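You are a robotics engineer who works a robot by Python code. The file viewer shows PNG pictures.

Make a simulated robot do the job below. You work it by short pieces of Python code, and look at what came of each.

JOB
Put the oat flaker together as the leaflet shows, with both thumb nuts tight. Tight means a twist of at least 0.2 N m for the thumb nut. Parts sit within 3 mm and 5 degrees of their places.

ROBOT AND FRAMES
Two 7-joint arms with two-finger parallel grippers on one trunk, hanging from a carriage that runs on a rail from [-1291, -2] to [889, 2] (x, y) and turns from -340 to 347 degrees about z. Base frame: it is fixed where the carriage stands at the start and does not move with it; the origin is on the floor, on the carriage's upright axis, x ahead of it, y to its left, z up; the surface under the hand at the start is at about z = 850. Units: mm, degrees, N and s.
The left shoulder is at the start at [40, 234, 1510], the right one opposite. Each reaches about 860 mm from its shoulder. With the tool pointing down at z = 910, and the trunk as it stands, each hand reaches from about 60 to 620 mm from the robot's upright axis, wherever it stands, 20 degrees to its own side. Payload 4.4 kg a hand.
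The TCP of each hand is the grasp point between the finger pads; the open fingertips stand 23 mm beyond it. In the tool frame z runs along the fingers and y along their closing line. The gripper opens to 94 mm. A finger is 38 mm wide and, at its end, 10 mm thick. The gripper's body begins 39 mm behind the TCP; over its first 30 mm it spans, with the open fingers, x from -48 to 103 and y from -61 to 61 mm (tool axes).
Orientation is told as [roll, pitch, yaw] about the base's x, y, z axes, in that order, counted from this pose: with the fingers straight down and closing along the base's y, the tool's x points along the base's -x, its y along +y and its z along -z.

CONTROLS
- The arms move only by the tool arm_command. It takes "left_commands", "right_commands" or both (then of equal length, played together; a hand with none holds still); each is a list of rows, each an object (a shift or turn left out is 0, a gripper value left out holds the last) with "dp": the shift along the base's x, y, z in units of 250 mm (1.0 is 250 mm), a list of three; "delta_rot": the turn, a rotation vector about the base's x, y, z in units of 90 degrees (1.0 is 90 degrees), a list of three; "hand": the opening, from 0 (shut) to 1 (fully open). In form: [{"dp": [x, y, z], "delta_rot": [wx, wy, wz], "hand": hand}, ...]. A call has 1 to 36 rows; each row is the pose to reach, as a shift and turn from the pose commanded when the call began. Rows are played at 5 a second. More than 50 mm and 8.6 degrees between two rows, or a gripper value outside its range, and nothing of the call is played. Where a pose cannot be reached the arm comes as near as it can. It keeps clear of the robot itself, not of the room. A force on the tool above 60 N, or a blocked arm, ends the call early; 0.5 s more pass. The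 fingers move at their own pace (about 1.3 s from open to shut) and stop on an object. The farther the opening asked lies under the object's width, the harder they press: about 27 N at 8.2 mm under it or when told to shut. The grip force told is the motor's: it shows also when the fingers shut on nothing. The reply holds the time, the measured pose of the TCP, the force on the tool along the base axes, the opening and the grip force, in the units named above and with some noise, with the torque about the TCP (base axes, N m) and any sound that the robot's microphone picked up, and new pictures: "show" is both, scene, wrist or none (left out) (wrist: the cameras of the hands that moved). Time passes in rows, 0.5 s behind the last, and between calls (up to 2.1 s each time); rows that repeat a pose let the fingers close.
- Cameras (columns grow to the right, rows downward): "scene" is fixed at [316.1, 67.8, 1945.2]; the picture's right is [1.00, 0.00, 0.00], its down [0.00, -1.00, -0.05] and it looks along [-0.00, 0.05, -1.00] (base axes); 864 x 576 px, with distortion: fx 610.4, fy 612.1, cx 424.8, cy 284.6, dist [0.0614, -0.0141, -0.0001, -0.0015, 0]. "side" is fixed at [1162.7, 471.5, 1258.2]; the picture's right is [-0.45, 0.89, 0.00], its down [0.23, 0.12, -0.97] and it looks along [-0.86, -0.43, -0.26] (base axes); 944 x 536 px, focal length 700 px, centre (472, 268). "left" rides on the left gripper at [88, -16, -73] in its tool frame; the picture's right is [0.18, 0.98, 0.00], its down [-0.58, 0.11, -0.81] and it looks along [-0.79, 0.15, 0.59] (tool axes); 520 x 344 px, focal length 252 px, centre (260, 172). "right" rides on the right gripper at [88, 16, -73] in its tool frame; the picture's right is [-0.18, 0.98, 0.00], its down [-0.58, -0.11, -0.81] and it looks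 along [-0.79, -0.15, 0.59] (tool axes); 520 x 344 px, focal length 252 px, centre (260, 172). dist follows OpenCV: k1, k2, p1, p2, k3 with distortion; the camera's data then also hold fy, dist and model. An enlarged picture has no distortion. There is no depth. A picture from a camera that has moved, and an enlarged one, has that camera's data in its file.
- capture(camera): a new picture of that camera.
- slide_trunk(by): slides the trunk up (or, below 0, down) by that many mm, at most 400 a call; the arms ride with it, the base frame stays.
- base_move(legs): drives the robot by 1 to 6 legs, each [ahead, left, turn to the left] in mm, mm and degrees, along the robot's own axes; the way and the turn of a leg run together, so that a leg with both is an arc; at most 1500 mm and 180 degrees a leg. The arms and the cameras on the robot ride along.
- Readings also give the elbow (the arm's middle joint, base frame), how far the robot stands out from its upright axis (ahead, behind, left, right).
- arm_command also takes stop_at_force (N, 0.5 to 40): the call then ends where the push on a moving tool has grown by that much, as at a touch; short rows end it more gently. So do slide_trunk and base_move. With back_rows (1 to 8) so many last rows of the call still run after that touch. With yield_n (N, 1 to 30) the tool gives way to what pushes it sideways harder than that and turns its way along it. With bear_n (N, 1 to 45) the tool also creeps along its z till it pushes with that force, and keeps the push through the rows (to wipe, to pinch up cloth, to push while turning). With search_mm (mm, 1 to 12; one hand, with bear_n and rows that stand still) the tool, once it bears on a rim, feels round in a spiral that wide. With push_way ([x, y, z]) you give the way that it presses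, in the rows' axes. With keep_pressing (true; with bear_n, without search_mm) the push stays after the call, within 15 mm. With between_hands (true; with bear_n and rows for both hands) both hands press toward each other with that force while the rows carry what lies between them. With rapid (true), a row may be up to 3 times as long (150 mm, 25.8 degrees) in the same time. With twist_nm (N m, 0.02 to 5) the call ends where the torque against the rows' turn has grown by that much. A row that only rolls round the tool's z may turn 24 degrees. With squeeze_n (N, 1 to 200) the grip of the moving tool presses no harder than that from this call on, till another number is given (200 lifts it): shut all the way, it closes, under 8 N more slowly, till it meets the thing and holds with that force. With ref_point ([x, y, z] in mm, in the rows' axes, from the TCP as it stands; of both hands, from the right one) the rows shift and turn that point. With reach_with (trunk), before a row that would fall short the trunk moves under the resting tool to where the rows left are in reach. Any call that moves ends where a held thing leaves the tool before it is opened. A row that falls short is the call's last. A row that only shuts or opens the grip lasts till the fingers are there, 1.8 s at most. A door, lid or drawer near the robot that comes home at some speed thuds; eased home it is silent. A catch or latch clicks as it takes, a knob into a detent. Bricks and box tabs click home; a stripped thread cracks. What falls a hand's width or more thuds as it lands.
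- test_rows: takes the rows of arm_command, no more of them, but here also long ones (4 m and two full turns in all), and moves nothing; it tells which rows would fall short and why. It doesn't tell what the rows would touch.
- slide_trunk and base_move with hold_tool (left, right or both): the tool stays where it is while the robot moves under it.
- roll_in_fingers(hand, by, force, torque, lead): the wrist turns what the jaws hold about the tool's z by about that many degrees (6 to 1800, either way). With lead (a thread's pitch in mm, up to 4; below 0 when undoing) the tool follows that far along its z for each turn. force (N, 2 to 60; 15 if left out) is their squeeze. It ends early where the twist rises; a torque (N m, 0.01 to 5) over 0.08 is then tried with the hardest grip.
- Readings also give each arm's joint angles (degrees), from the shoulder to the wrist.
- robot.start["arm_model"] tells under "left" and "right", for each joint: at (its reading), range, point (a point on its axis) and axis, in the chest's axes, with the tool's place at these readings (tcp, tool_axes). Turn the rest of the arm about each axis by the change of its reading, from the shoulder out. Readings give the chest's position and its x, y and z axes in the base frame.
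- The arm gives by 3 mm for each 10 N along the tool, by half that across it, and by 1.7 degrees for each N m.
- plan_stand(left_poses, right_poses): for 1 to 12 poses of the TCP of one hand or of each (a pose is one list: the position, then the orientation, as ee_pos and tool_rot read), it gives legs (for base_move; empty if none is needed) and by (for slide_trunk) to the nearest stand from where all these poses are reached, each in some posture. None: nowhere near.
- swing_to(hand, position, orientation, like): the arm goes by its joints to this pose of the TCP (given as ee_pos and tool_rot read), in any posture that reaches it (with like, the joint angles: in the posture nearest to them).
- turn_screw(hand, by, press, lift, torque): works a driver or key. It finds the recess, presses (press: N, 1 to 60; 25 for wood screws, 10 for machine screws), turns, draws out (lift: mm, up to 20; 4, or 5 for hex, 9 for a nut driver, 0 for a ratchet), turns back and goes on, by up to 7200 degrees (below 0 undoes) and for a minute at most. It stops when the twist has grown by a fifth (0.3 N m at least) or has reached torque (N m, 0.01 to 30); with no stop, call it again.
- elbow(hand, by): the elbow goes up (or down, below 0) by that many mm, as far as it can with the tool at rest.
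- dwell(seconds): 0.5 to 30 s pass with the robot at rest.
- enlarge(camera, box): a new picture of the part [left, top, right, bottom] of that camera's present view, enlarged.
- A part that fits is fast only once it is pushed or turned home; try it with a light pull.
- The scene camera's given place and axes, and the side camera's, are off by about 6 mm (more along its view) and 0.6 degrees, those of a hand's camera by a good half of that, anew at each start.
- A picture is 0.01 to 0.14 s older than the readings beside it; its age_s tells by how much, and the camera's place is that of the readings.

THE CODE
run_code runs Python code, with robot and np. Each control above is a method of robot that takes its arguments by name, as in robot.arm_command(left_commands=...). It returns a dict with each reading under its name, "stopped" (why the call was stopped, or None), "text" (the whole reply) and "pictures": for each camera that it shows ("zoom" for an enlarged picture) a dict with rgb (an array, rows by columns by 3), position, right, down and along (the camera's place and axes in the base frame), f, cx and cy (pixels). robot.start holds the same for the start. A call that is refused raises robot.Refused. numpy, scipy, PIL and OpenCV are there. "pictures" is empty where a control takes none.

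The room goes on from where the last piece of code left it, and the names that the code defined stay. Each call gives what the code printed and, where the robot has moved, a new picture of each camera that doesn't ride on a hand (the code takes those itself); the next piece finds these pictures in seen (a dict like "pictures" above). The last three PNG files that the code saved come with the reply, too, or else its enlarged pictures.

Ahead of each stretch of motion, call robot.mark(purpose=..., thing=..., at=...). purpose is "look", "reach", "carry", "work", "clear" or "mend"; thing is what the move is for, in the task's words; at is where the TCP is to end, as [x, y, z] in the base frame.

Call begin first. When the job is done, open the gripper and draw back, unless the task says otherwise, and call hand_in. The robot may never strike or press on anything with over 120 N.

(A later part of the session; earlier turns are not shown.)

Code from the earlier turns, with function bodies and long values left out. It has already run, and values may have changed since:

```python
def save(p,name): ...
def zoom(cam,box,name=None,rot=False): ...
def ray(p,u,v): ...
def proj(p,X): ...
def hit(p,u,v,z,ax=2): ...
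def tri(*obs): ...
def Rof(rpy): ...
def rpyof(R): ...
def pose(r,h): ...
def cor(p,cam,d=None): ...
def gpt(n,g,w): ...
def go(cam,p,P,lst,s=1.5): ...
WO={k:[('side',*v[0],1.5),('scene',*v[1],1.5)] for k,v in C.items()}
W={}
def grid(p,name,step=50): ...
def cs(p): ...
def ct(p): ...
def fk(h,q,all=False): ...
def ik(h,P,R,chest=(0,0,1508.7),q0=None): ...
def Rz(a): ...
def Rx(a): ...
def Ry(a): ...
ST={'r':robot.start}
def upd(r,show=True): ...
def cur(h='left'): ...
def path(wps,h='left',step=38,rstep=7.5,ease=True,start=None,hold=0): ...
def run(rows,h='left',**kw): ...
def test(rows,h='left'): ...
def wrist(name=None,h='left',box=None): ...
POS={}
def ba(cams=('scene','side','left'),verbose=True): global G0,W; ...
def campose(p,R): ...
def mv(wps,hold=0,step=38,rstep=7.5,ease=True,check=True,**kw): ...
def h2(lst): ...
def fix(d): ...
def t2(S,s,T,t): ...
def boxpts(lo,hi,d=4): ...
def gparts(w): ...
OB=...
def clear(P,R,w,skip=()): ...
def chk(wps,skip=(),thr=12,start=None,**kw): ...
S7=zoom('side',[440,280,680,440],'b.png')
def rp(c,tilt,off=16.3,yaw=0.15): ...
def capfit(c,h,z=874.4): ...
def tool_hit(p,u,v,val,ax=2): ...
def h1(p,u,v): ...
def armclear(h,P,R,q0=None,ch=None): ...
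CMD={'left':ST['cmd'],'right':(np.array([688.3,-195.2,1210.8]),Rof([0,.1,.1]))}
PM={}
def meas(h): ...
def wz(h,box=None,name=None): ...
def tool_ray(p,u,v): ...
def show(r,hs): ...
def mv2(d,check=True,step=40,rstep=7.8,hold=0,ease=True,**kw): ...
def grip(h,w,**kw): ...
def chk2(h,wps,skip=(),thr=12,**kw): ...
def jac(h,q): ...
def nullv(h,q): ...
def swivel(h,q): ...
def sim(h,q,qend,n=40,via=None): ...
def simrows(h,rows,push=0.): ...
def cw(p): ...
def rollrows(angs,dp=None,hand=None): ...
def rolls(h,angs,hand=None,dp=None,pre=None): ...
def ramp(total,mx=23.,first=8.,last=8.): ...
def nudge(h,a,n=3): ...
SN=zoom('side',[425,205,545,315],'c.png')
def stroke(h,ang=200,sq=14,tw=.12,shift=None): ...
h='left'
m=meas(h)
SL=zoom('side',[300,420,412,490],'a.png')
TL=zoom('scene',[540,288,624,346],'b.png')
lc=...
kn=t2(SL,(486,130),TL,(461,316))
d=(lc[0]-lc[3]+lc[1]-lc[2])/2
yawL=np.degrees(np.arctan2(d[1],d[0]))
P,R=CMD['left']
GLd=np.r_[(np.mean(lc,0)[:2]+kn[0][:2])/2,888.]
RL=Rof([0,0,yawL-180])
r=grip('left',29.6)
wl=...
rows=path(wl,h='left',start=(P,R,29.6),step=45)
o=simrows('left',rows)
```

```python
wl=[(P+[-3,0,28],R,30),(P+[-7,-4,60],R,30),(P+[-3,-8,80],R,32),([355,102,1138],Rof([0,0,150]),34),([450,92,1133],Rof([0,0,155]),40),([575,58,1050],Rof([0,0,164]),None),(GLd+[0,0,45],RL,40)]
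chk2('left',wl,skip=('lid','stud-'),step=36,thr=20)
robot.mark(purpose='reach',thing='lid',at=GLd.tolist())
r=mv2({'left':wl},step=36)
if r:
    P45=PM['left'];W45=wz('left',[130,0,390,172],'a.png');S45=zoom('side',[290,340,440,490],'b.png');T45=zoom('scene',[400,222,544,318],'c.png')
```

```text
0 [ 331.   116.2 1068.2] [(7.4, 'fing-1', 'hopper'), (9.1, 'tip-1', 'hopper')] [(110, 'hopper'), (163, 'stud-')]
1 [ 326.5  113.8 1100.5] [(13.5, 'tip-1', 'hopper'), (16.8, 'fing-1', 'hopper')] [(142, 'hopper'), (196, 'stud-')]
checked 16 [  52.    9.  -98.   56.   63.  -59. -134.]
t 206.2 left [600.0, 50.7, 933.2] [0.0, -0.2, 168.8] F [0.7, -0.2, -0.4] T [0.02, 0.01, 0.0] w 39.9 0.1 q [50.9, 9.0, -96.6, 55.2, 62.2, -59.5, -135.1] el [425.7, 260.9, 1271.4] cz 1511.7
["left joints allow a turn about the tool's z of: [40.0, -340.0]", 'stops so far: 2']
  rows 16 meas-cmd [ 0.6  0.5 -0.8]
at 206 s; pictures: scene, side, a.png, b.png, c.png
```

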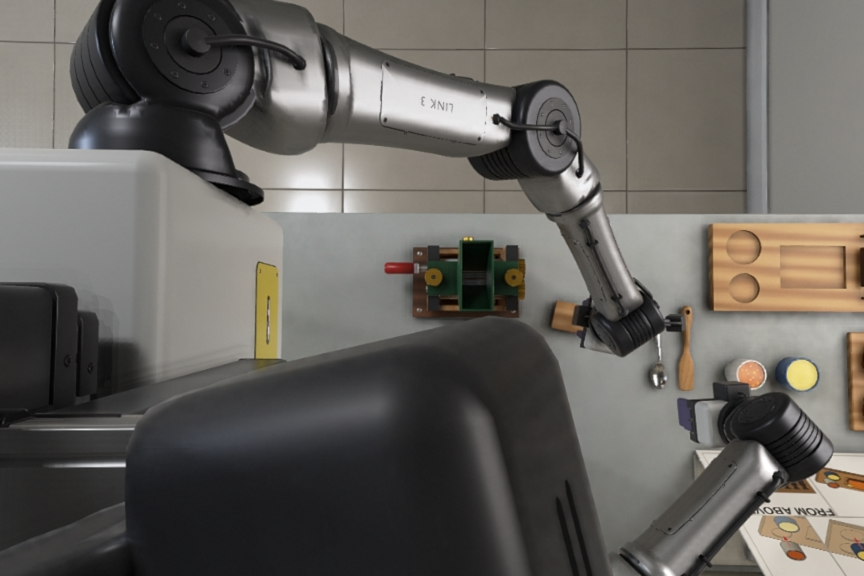

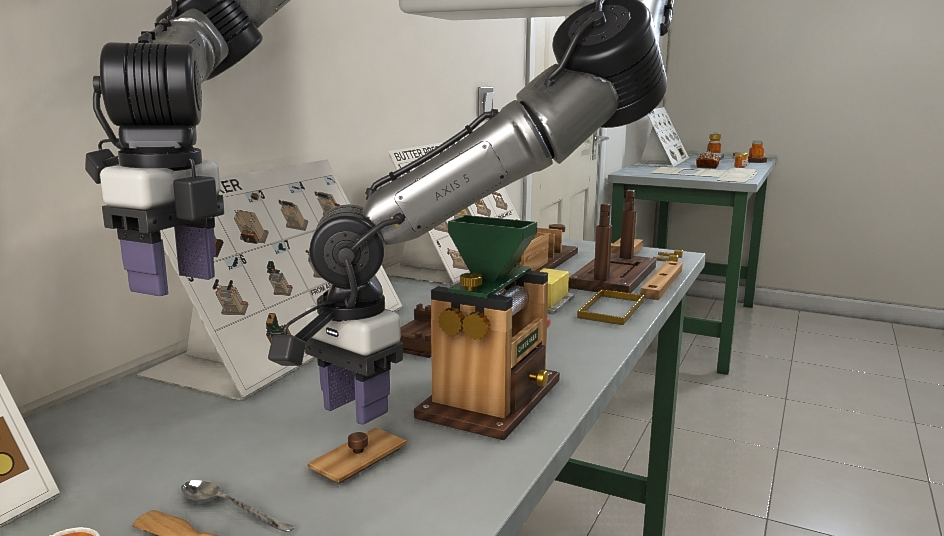

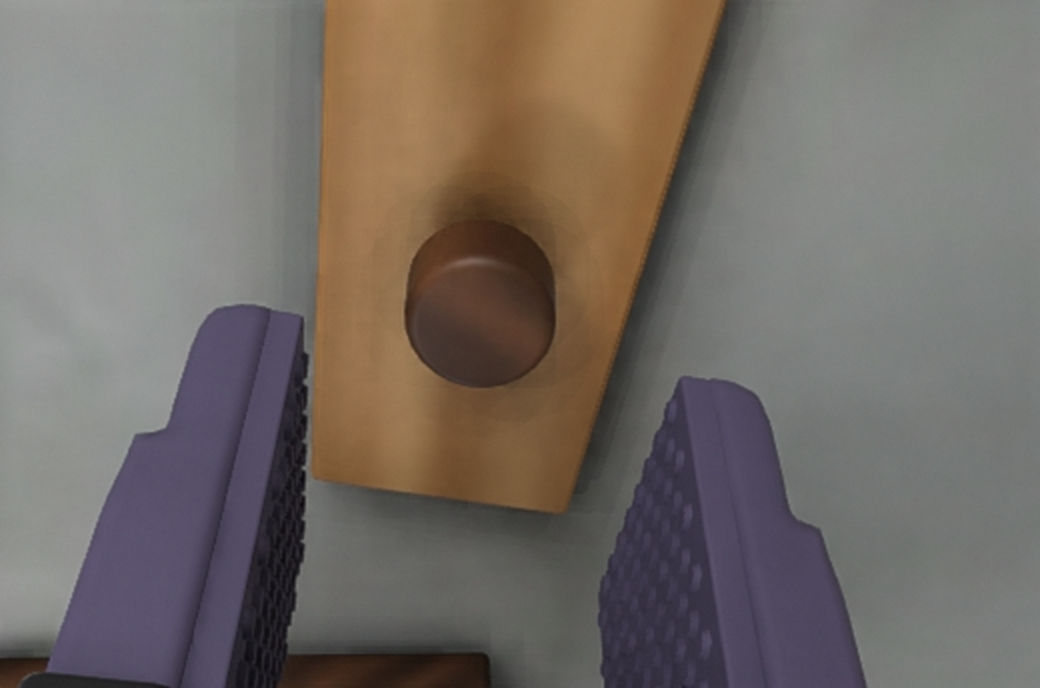

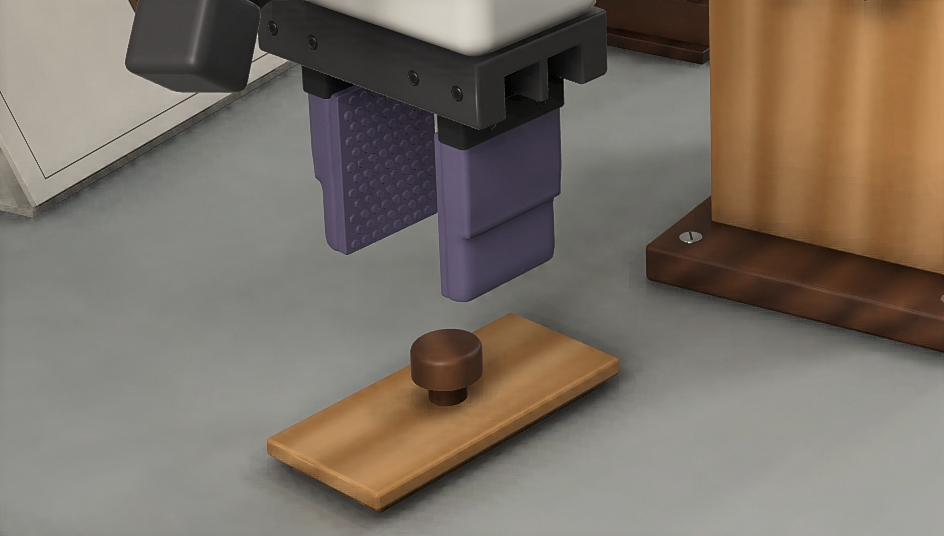

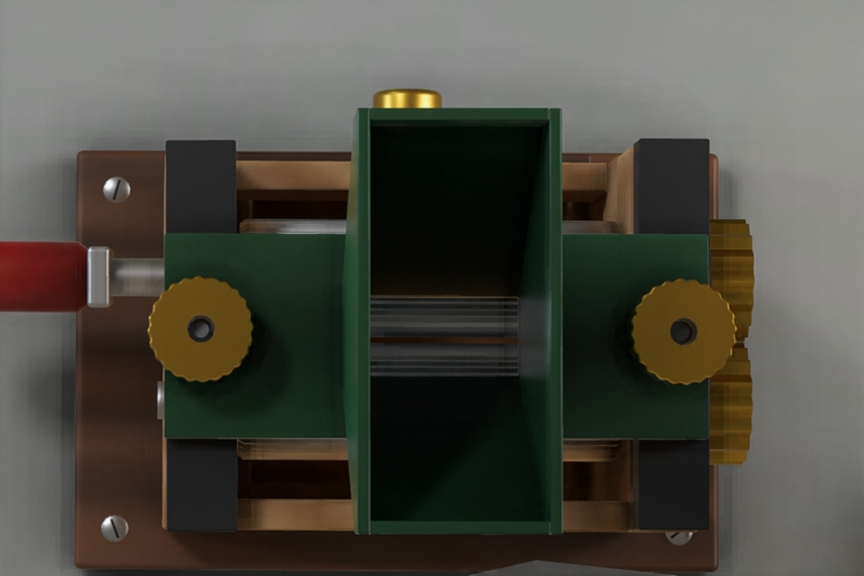

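```python
go('side',S45,P45,[(('rail',1,1,'b'),273,27),(('rail',1,1,'a'),312,42),(('rail',1,-1,'a'),413,78),(('rail',1,-1,'b'),457,93)],1.5)
WO['lidk2']=[('side',SL,486,130,3),('scene',TL,461,316,2),('left',W45,481/2,323/2,1.2)]
WO['lid-+']=[('side',SL,858,159,4),('scene',TL,184,120,3),('left',W45,313/2,477/2,1.2)]
WO['lid--']=[('side',SL,624,56,4),('scene',TL,131,394,3),('left',W45,566/2,513/2,1.2)]
ba(('scene','side','left','right'),verbose=False);CMD['left']=(P45[0]+POS[id(P45)],P45[1]);print(CMD['left'][0],W['lidk2'],W['lid-+'],W['lid--'])
fc=[t2(SN,s,T45,t)[0] for s,t in [((291,80),(562,534)),((655,114),(561,109)),((727,83),(358,108)),((378,47),(357,533))]];FC=np.mean(fc,0);d=(fc[1]-fc[0]+fc[2]-fc[3])/2;yawU=np.degrees(np.arctan2(d[1],d[0]));print(np.array(fc),FC,yawU)
GLd=np.r_[W['lidk2'][:2],888.]
r=mv2({'left':[(GLd,RL,32)]},step=24)
r=grip('left',0,squeeze_n=200)
P46=PM['left'];W46=wz('left',[110,0,410,200],'a.png');S46=zoom('side',[290,380,440,490],'b.png');SNB=zoom('side',[495,250,545,285],'c.png')
```

```text
side ('tip', -1, -1) [ 5.7 -0.6]
cost 46.1 502
scene [7.68, 0.47, 0.31, -0.46, -0.16, -0.36]
side [0.85, 1.34, -0.74, -0.13, 0.05, -0.18]
left [5.19, 1.93, 3.86, -0.14, 0.04, 0.09]
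right [0.19, 1.34, -5.61, 0.06, 0.07, 0.07]
[600.7  50.8 932.8] [599.6  50.6 877.3] [554.9  84.8 859.5] [545.3  36.3 860.1]
[[ 418.    65.2 1087.2]
 [ 417.5  164.6 1088. ]
 [ 370.   164.5 1087.2]
 [ 370.1   65.2 1087.6]] [ 393.9  114.9 1087.5] 90.21107193475153
t 207.3 left [599.9, 49.0, 888.7] [0.0, 0.1, 168.7] F [-0.2, 1.1, -0.1] T [-0.02, 0.0, 0.01] w 31.4 0.1 q [46.9, 2.9, -95.6, 40.6, 63.3, -54.0, -142.7] el [413.2, 222.8, 1251.4] cz 1511.7
["left joints allow a turn about the tool's z of: [30.0, -340.0]", 'stops so far: 2']
  rows 4 meas-cmd [ 0.  -0.9  1. ]
t 208.0 left [599.9, 48.9, 888.6] [0.0, 0.1, 168.7] F [0.0, 0.2, -1.6] T [-0.02, -0.01, -0.01] w 20.4 27.4 q [46.9, 2.9, -95.6, 40.6, 63.3, -53.9, -142.7] el [413.2, 222.8, 1251.4] cz 1511.7
["left joints allow a turn about the tool's z of: [30.0, -340.0]", 'stops so far: 2']
at 208 s; pictures: scene, side, a.png, b.png, c.png
```

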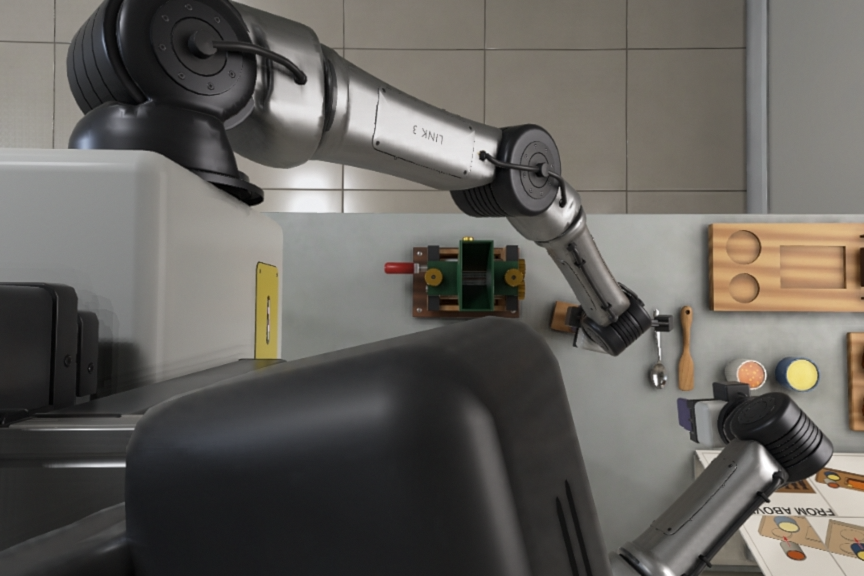

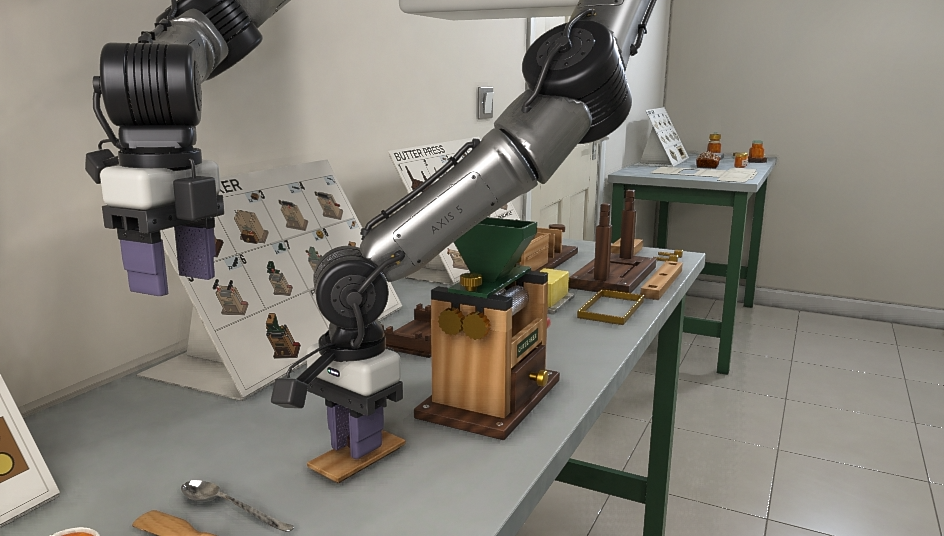

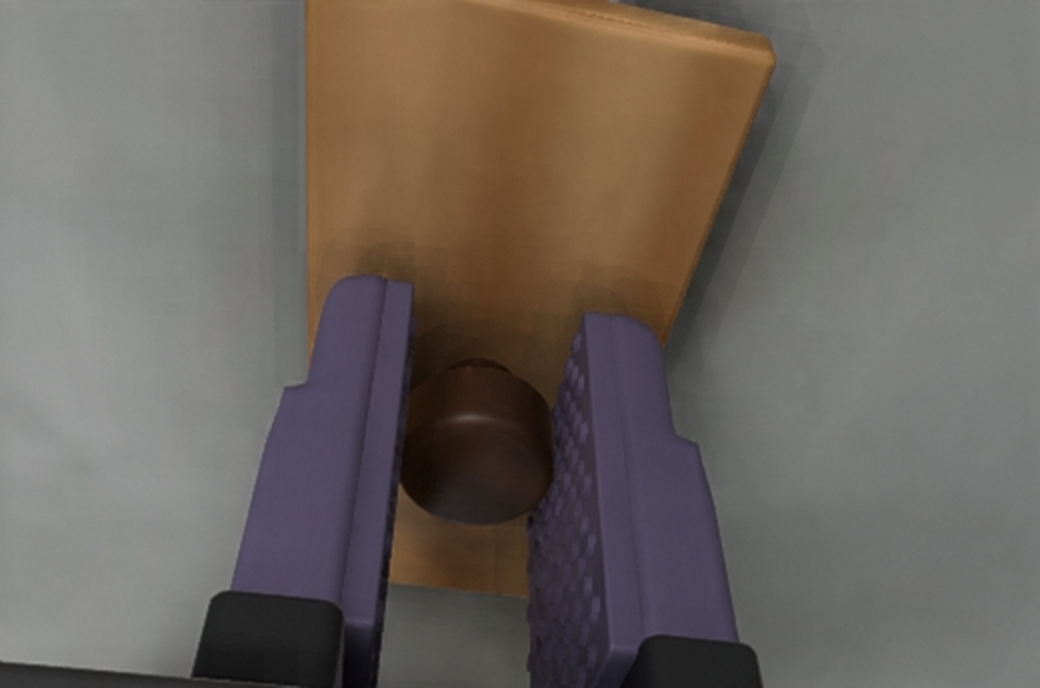

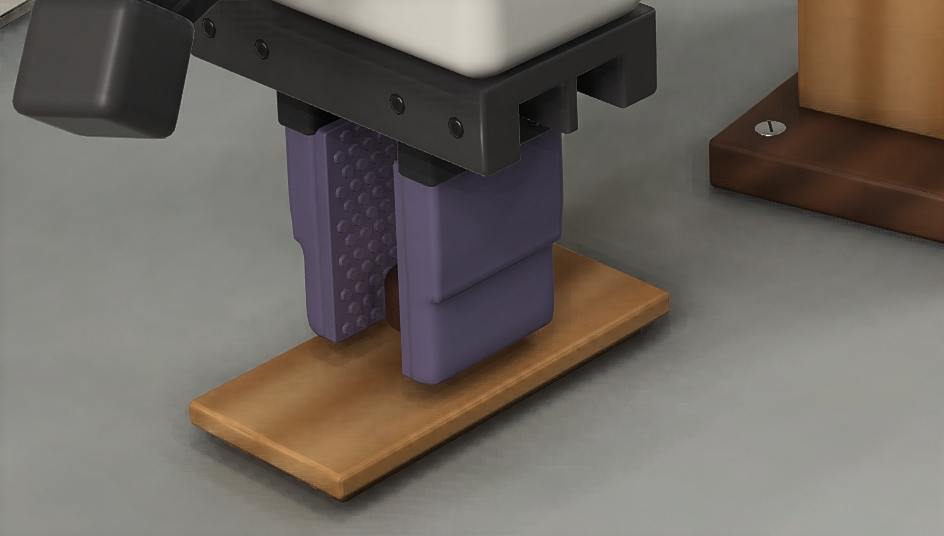

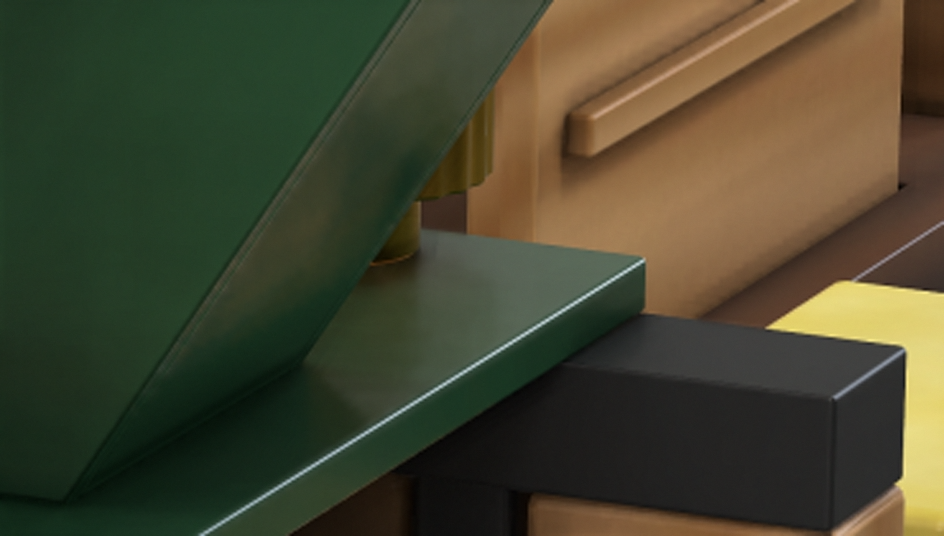

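```python
print('nut B boss near edge',hit(cs(SNB),385,264,333.8+6.5,0),'plate corner',hit(cs(SNB),645,259,324.9,0))
print('lid in tool',tool_hit(W46,776/2,60/2,28.8),tool_hit(W46,477/2,470/2,11.3))
ST['held']=20;RU=Rof([0,0,yawU-180])
wl=[([598,52,955],Rof([0,0,172]),None),([565,68,1090],Rof([0,0,205]),None),([470,100,1152],Rof([0,0,244]),None),([400,114,1149],Rof([0,0,265]),None),([FC[0],FC[1],1131],RU,None)]
chk2('left',wl,skip=('lid',),step=42,thr=20)
robot.mark(purpose='carry',thing='lid',at=[FC[0],FC[1],1121])
r=mv2({'left':wl},step=42,rstep=8.2)
if r:
    P47=PM['left'];W47=wz('left',[110,0,410,200],'a.png');S47=zoom('side',[435,170,555,260],'b.png');T47=zoom('scene',[420,228,564,324],'c.png')
```

```text
nut B boss near edge [ 340.3  122.2 1017.2] plate corner [ 324.9  140.1 1016.2]
lid in tool [49.  24.8 28.8] [-1.   0.2 11.3]
checked 17 [ 42.  38. -81. 130.  47. -96.  -3.]
t 212.1 left [395.8, 114.1, 1131.3] [0.0, 0.3, -89.6] F [-0.2, 0.4, 0.3] T [0.01, 0.01, 0.0] w 20.4 27.1 q [42.5, 37.5, -82.2, 129.4, 47.2, -95.9, -2.8] el [355.5, 439.8, 1281.5] cz 1511.8
["left joints allow a turn about the tool's z of: [210.0, -200.0]", 'stops so far: 2']
  rows 18 meas-cmd [ 1.1 -1.3  0.1]
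at 212 s; pictures: scene, side, a.png, b.png, c.png
```

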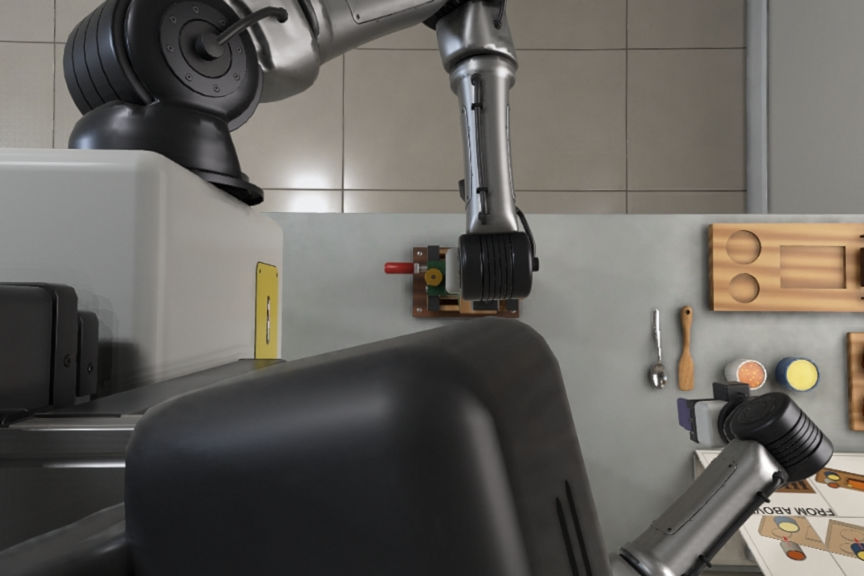

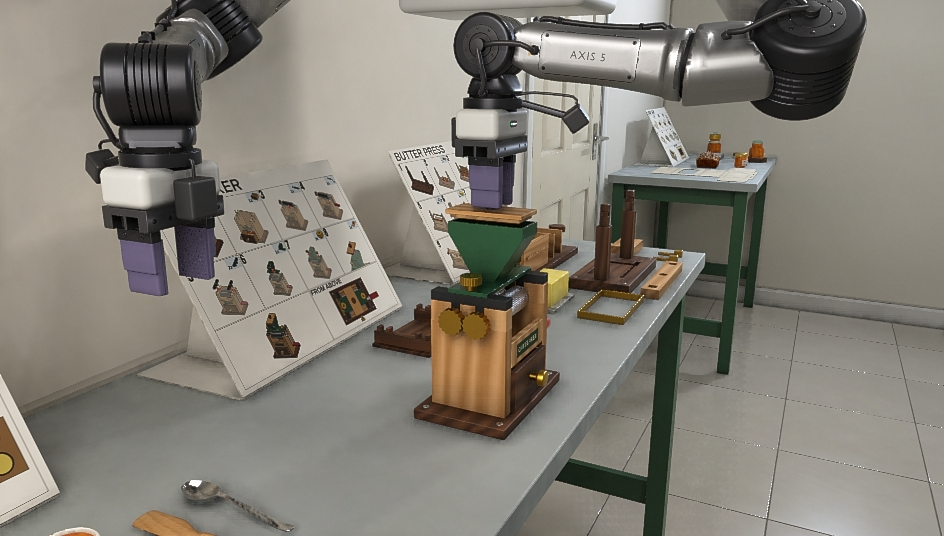

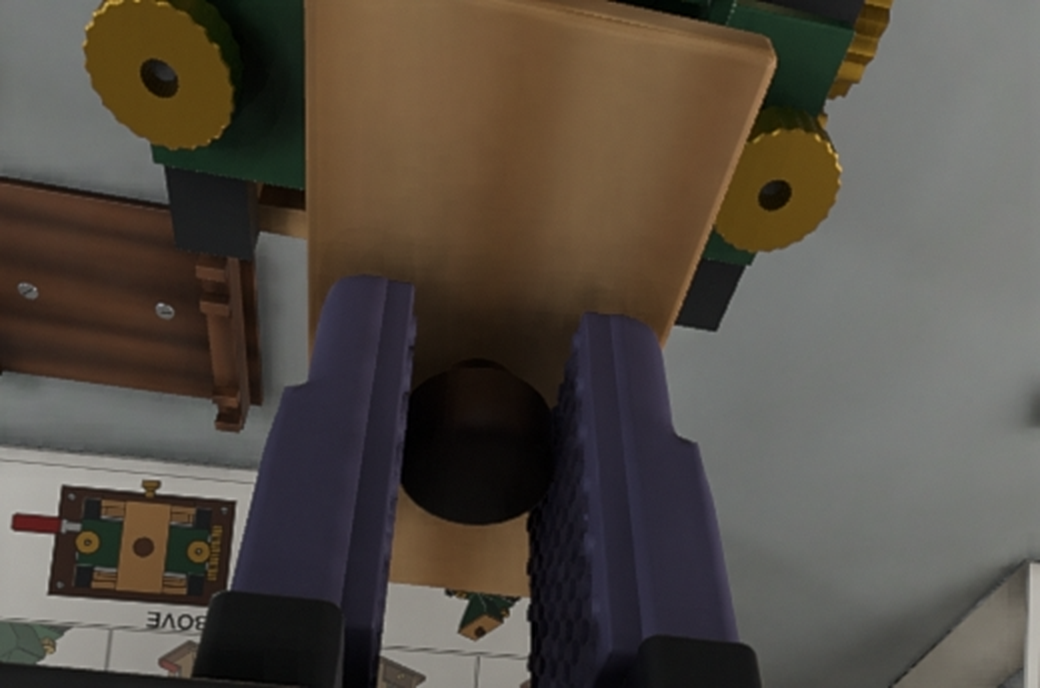

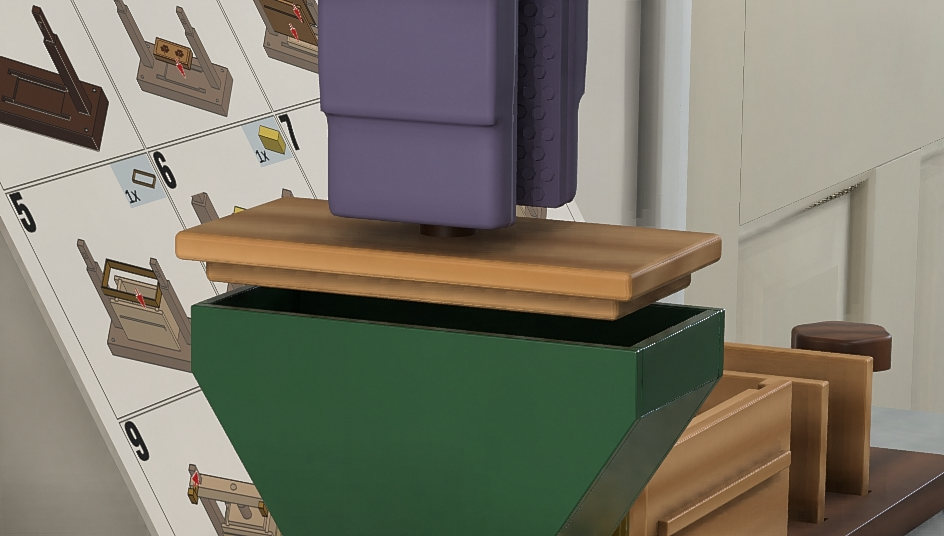

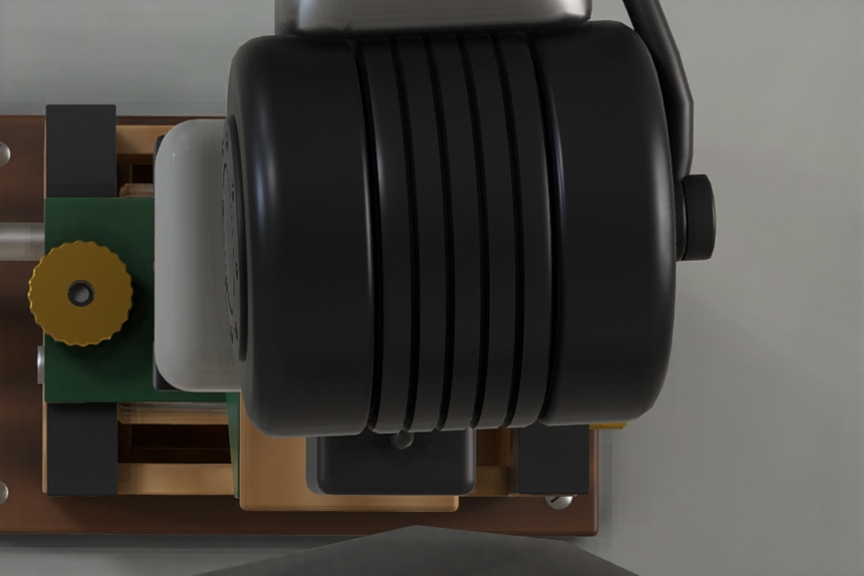

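```python
c1=t2(S47,(175,236),T47,(459,511));z=c1[0][2];print(c1,hit(ct(T47),240,510,z))
x=c1[0][0]
print('lid +x face',hit(cs(S47),175,236,x,0),hit(cs(S47),632,275,x,0),'-x corner',hit(cs(S47),722,238,x-49.5,0))
print('plug',hit(cs(S47),207,281,x-5,0),hit(cs(S47),616,320,x-5,0),hit(cs(S47),691,284,x-44.5,0))
print('funnel',hit(cs(S47),191,305,417.9,0),hit(cs(S47),637,351,417.7,0),hit(cs(S47),725,309,370,0))
WO['nA top']=[('left',W47,774/2,195/2,.7),('scene',T45,683,331,1.2),('side',SN,404,344,1.2)];WO['nB top']=[('left',W47,159/2,77/2,.7),('scene',T45,201,329,1.2)]
WO['rk1'].append(('left',W47,28/2,291/2,1));WO['rk2'].append(('left',W47,165/2,311/2,1))
ba(('scene','side','left','right'),verbose=False);Pt=P47[0]+POS[id(P47)];print(Pt,W['nA top'],W['nB top'],'lid corner',Pt+P47[1]@tool_hit(W47,776/2,60/2,28.8))
```

```text
(array([ 420.2,   62.5, 1102.1]), [0.2, 0.2]) [ 370.1   62.1 1102.1]
lid +x face [ 420.2   62.7 1102.1] [ 420.2  164.5 1103. ] -x corner [ 370.7  163.8 1102.2]
plug [ 415.2   67.5 1092.2] [ 415.2  159.3 1092.7] [ 375.7  159.2 1093.1]
funnel [ 417.9   65.1 1087.4] [ 417.7  164.9 1087.4] [ 370.   164.6 1087.3]
side ('tip', -1, -1) [ 5.7 -0.7]
cost 47.4 519
scene [7.53, 0.68, 0.13, -0.45, -0.16, -0.35]
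side [0.84, 1.19, -0.76, -0.14, 0.05, -0.18]
left [5.15, 1.94, 3.84, -0.14, 0.07, 0.09]
right [0.18, 1.35, -5.63, 0.06, 0.07, 0.07]
[ 395.8  114.1 1130.7] [ 453.9  115.5 1033.4] [ 333.9  115.3 1033.2] lid corner [ 420.   163.1 1102.1]
at 212 s; pictures: none, as the robot has not moved
```

```python
P,R=CMD['left'];dd=np.array([-1.4,1.5,0]);R2=Rx(-.3)@R
r=mv2({'left':[(P+dd+[0,0,-2],R2,None),(P+dd+[0,0,-13.5],R2,None)]},step=2.5,stop_at_force=4)
P48=PM['left'];S48=zoom('side',[435,170,555,260],'b.png');T48=zoom('scene',[420,228,564,324],'c.png');print(P48[0]-P47[0])
```

```text
t 214.2 left [393.7, 115.9, 1121.5] [0.1, -0.3, -89.8] F [0.4, -0.3, 0.2] T [0.0, -0.02, 0.01] w 20.4 27.3 q [41.5, 38.0, -82.7, 128.7, 45.9, -94.2, -3.5] el [349.7, 437.8, 1279.9] cz 1511.8
["left joints allow a turn about the tool's z of: [210.0, -200.0]", 'stops so far: 2', "stopped in row 8 (left hand): the force on the tool changed by as much as was asked; the commanded pose now lies on the row's line, as far along as the tool got"]
  meas [ 393.2  116.  1121.2]
[-1.8  2.4 -9.9]
at 214 s; pictures: scene, side, b.png, c.png
```

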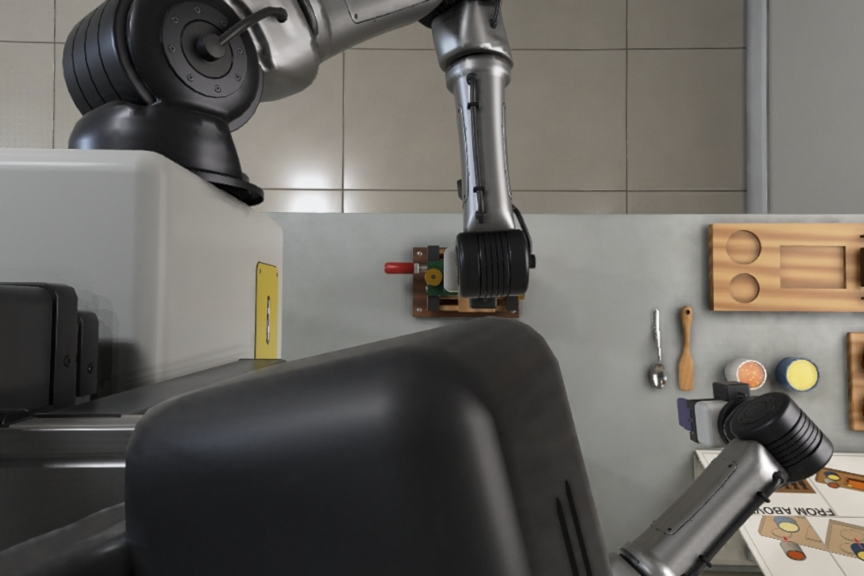

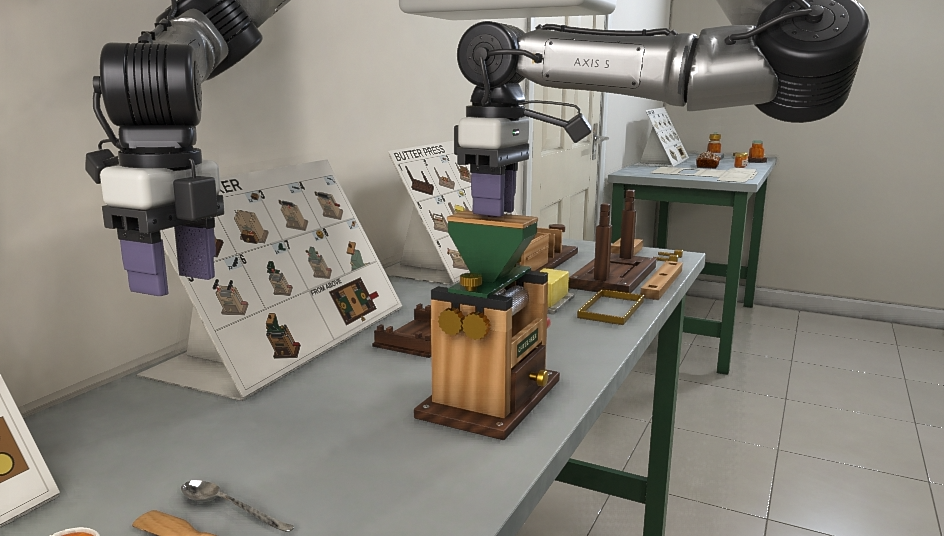

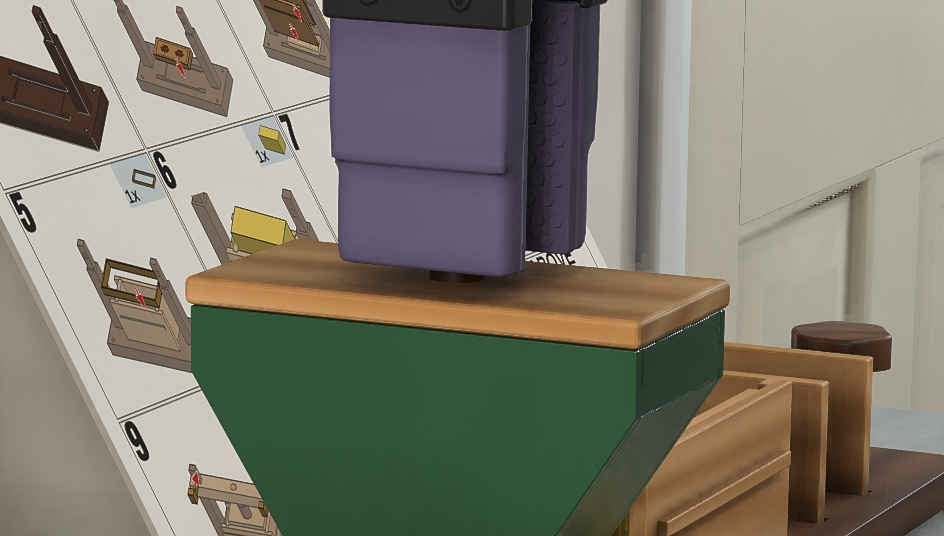

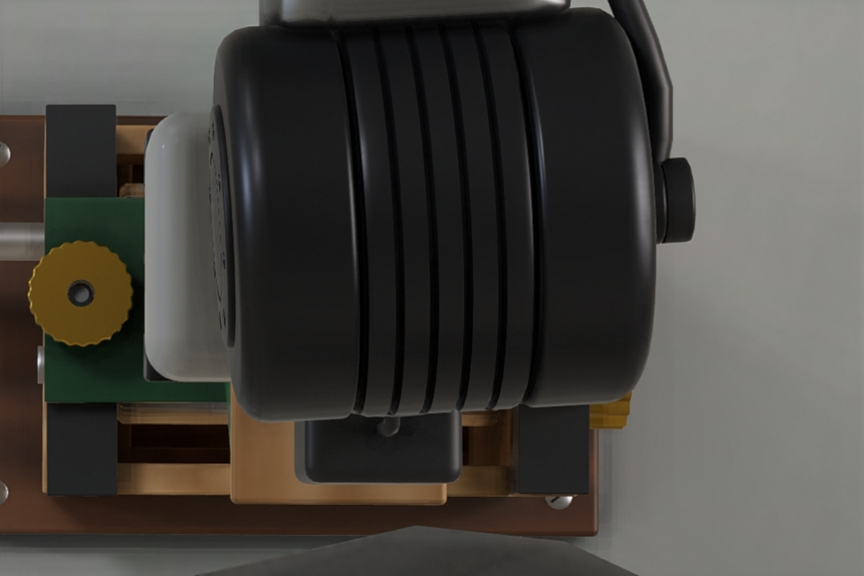

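```python
P,R=CMD['left'];ST['held']=0
robot.mark(purpose='clear',thing='lid',at=[555,270,1180])
r=grip('left',36)
r=mv2({'left':[(P+[4,0,32],R,50),([460,170,1178],R,80),([555,270,1180],R,94)]},step=40)
SF1=zoom('side',[380,185,640,450],'a.png');TF1=zoom('scene',[376,212,544,324],'b.png');LF=zoom('side',[250,300,320,365],'c.png')
```

```text
t 214.9 left [392.9, 116.3, 1120.9] [0.0, -0.3, -89.8] F [0.3, -0.1, 0.3] T [0.0, 0.01, 0.0] w 36.0 0.0 q [41.4, 38.1, -82.7, 128.9, 45.8, -94.2, -3.4] el [351.4, 443.0, 1277.2] cz 1511.8
["left joints allow a turn about the tool's z of: [210.0, -200.0]", 'stops so far: 2']
t 217.2 left [554.7, 269.5, 1181.5] [-0.3, -0.1, -89.9] F [0.2, -0.1, 0.0] T [0.0, -0.02, -0.02] w 93.7 0.0 q [52.8, 53.2, -70.3, 110.8, 66.3, -87.4, -35.7] el [341.2, 516.3, 1371.0] cz 1511.8
["left joints allow a turn about the tool's z of: [140.0, -220.0]", 'stops so far: 2']
  rows 9 meas-cmd [-1.1 -0.7  0.8]
at 217 s; pictures: scene, side, a.png, b.png, c.png
```

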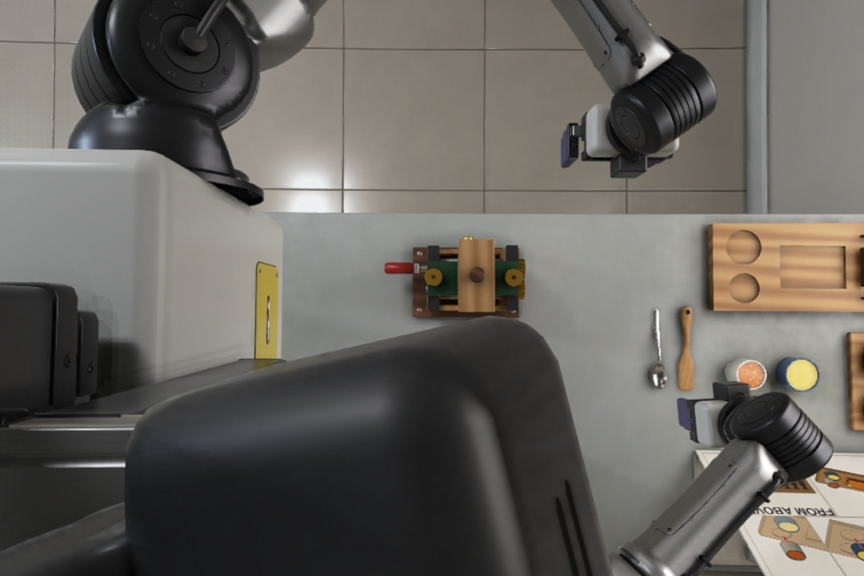

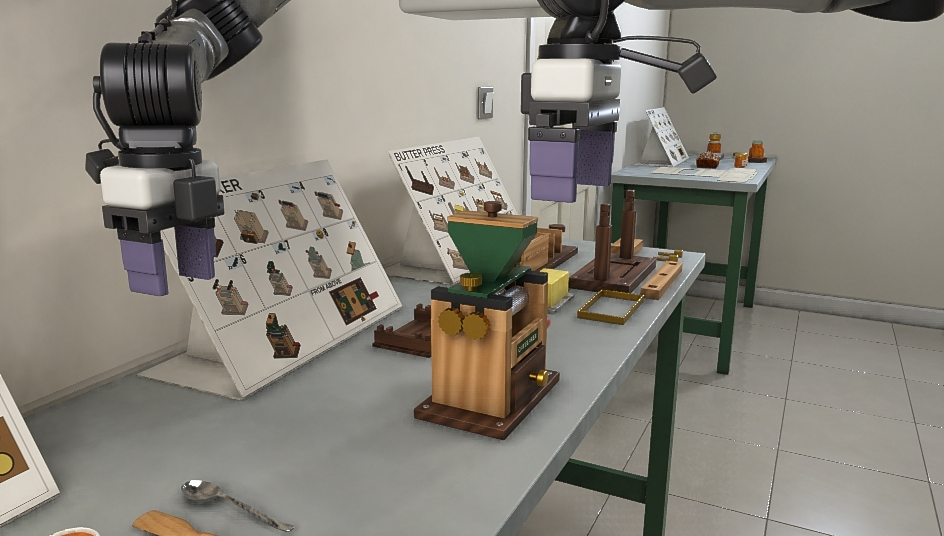

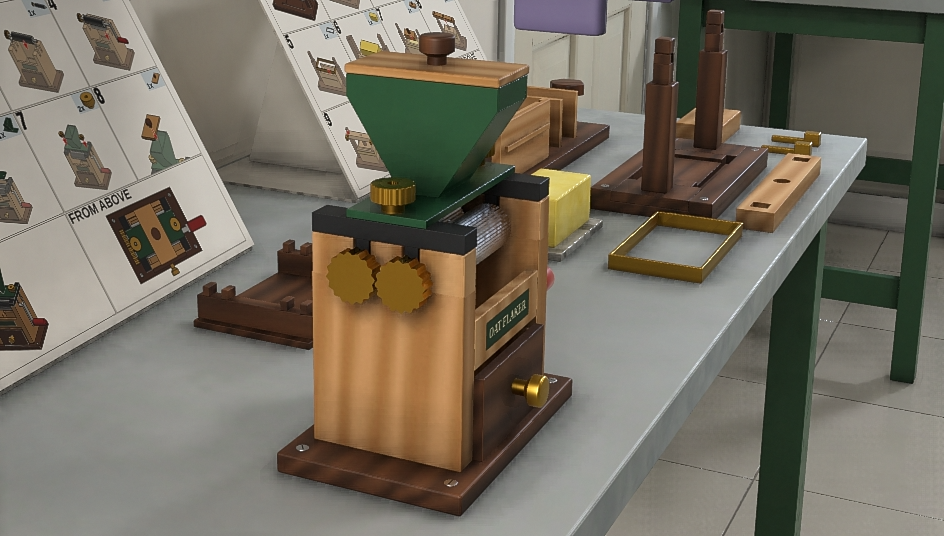

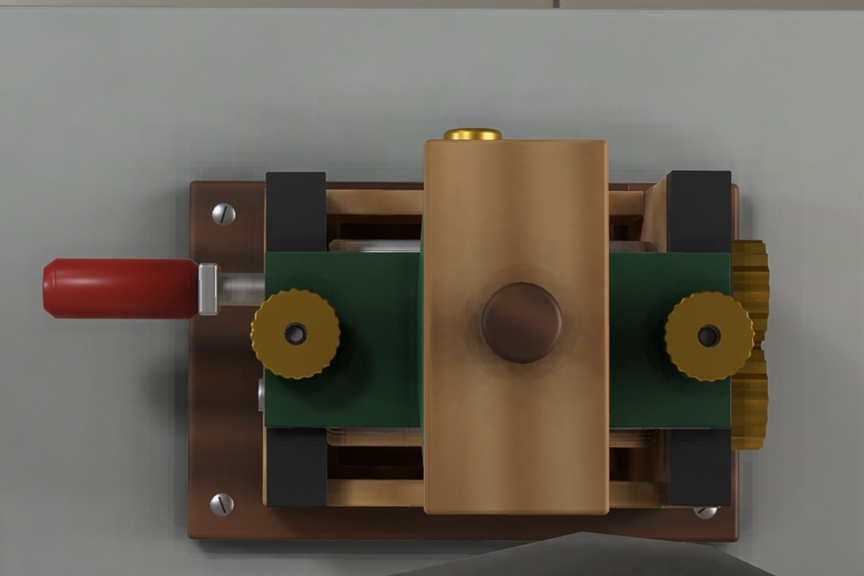

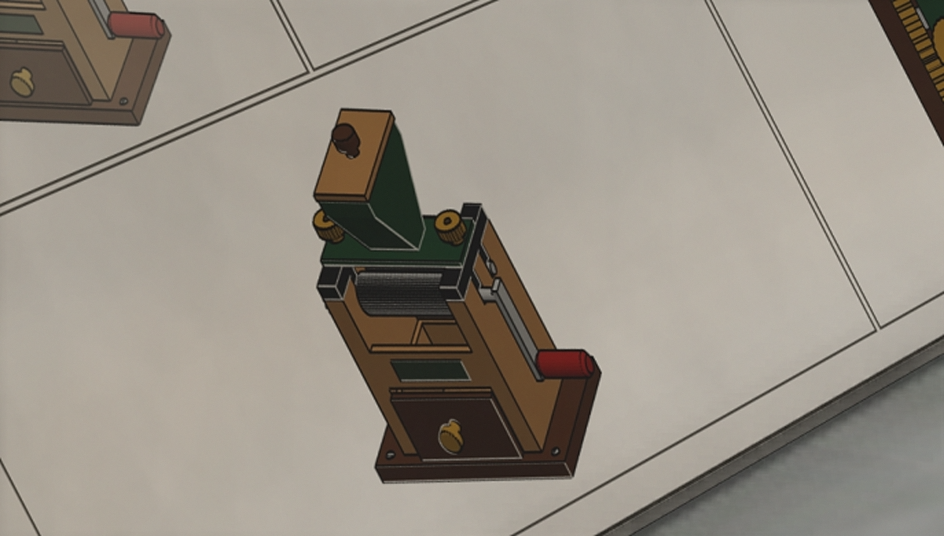

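```python
hd=hit(ct(TF1),120,289,908);sh=hit(ct(TF1),240,289,980);print('crank from plumb',np.degrees(np.arctan2(hd[1]-sh[1],72)).round(1))
lp=np.array([hit(ct(TF1),u,v,1092.5) for u,v in [(425,140),(607,141),(609,514),(425,513)]]);print('lid centre',lp.mean(0),'funnel',FC)
S=zoom('side',[440,280,680,440]);print('drawer picture change near front',np.abs(S['rgb'][305:445,305:330].astype(float)-S7['rgb'][305:445,305:330]).mean().round(1))
print('gears',hit(cs(SF1),350,278,477.3,0),hit(cs(SF1),401,287,477.3,0),'drawer front',hit(cs(SF1),484,379,445,0))
```

```text
crank from plumb 3.6
lid centre [ 393.2  114.5 1092.5] funnel [ 393.9  114.9 1087.5]
drawer picture change near front 8.7
gears [477.3  99.3 979.8] [477.3 132.6 979.7] drawer front [445.  171.7 918.1]
at 217 s; pictures: 470_zoom.png
```

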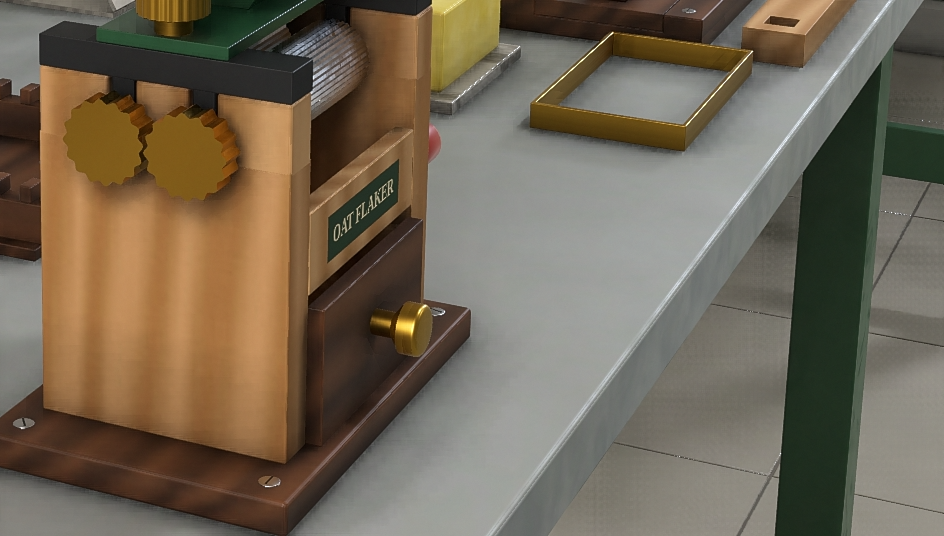

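Request:
hand_in()

```text
Handed in.
```

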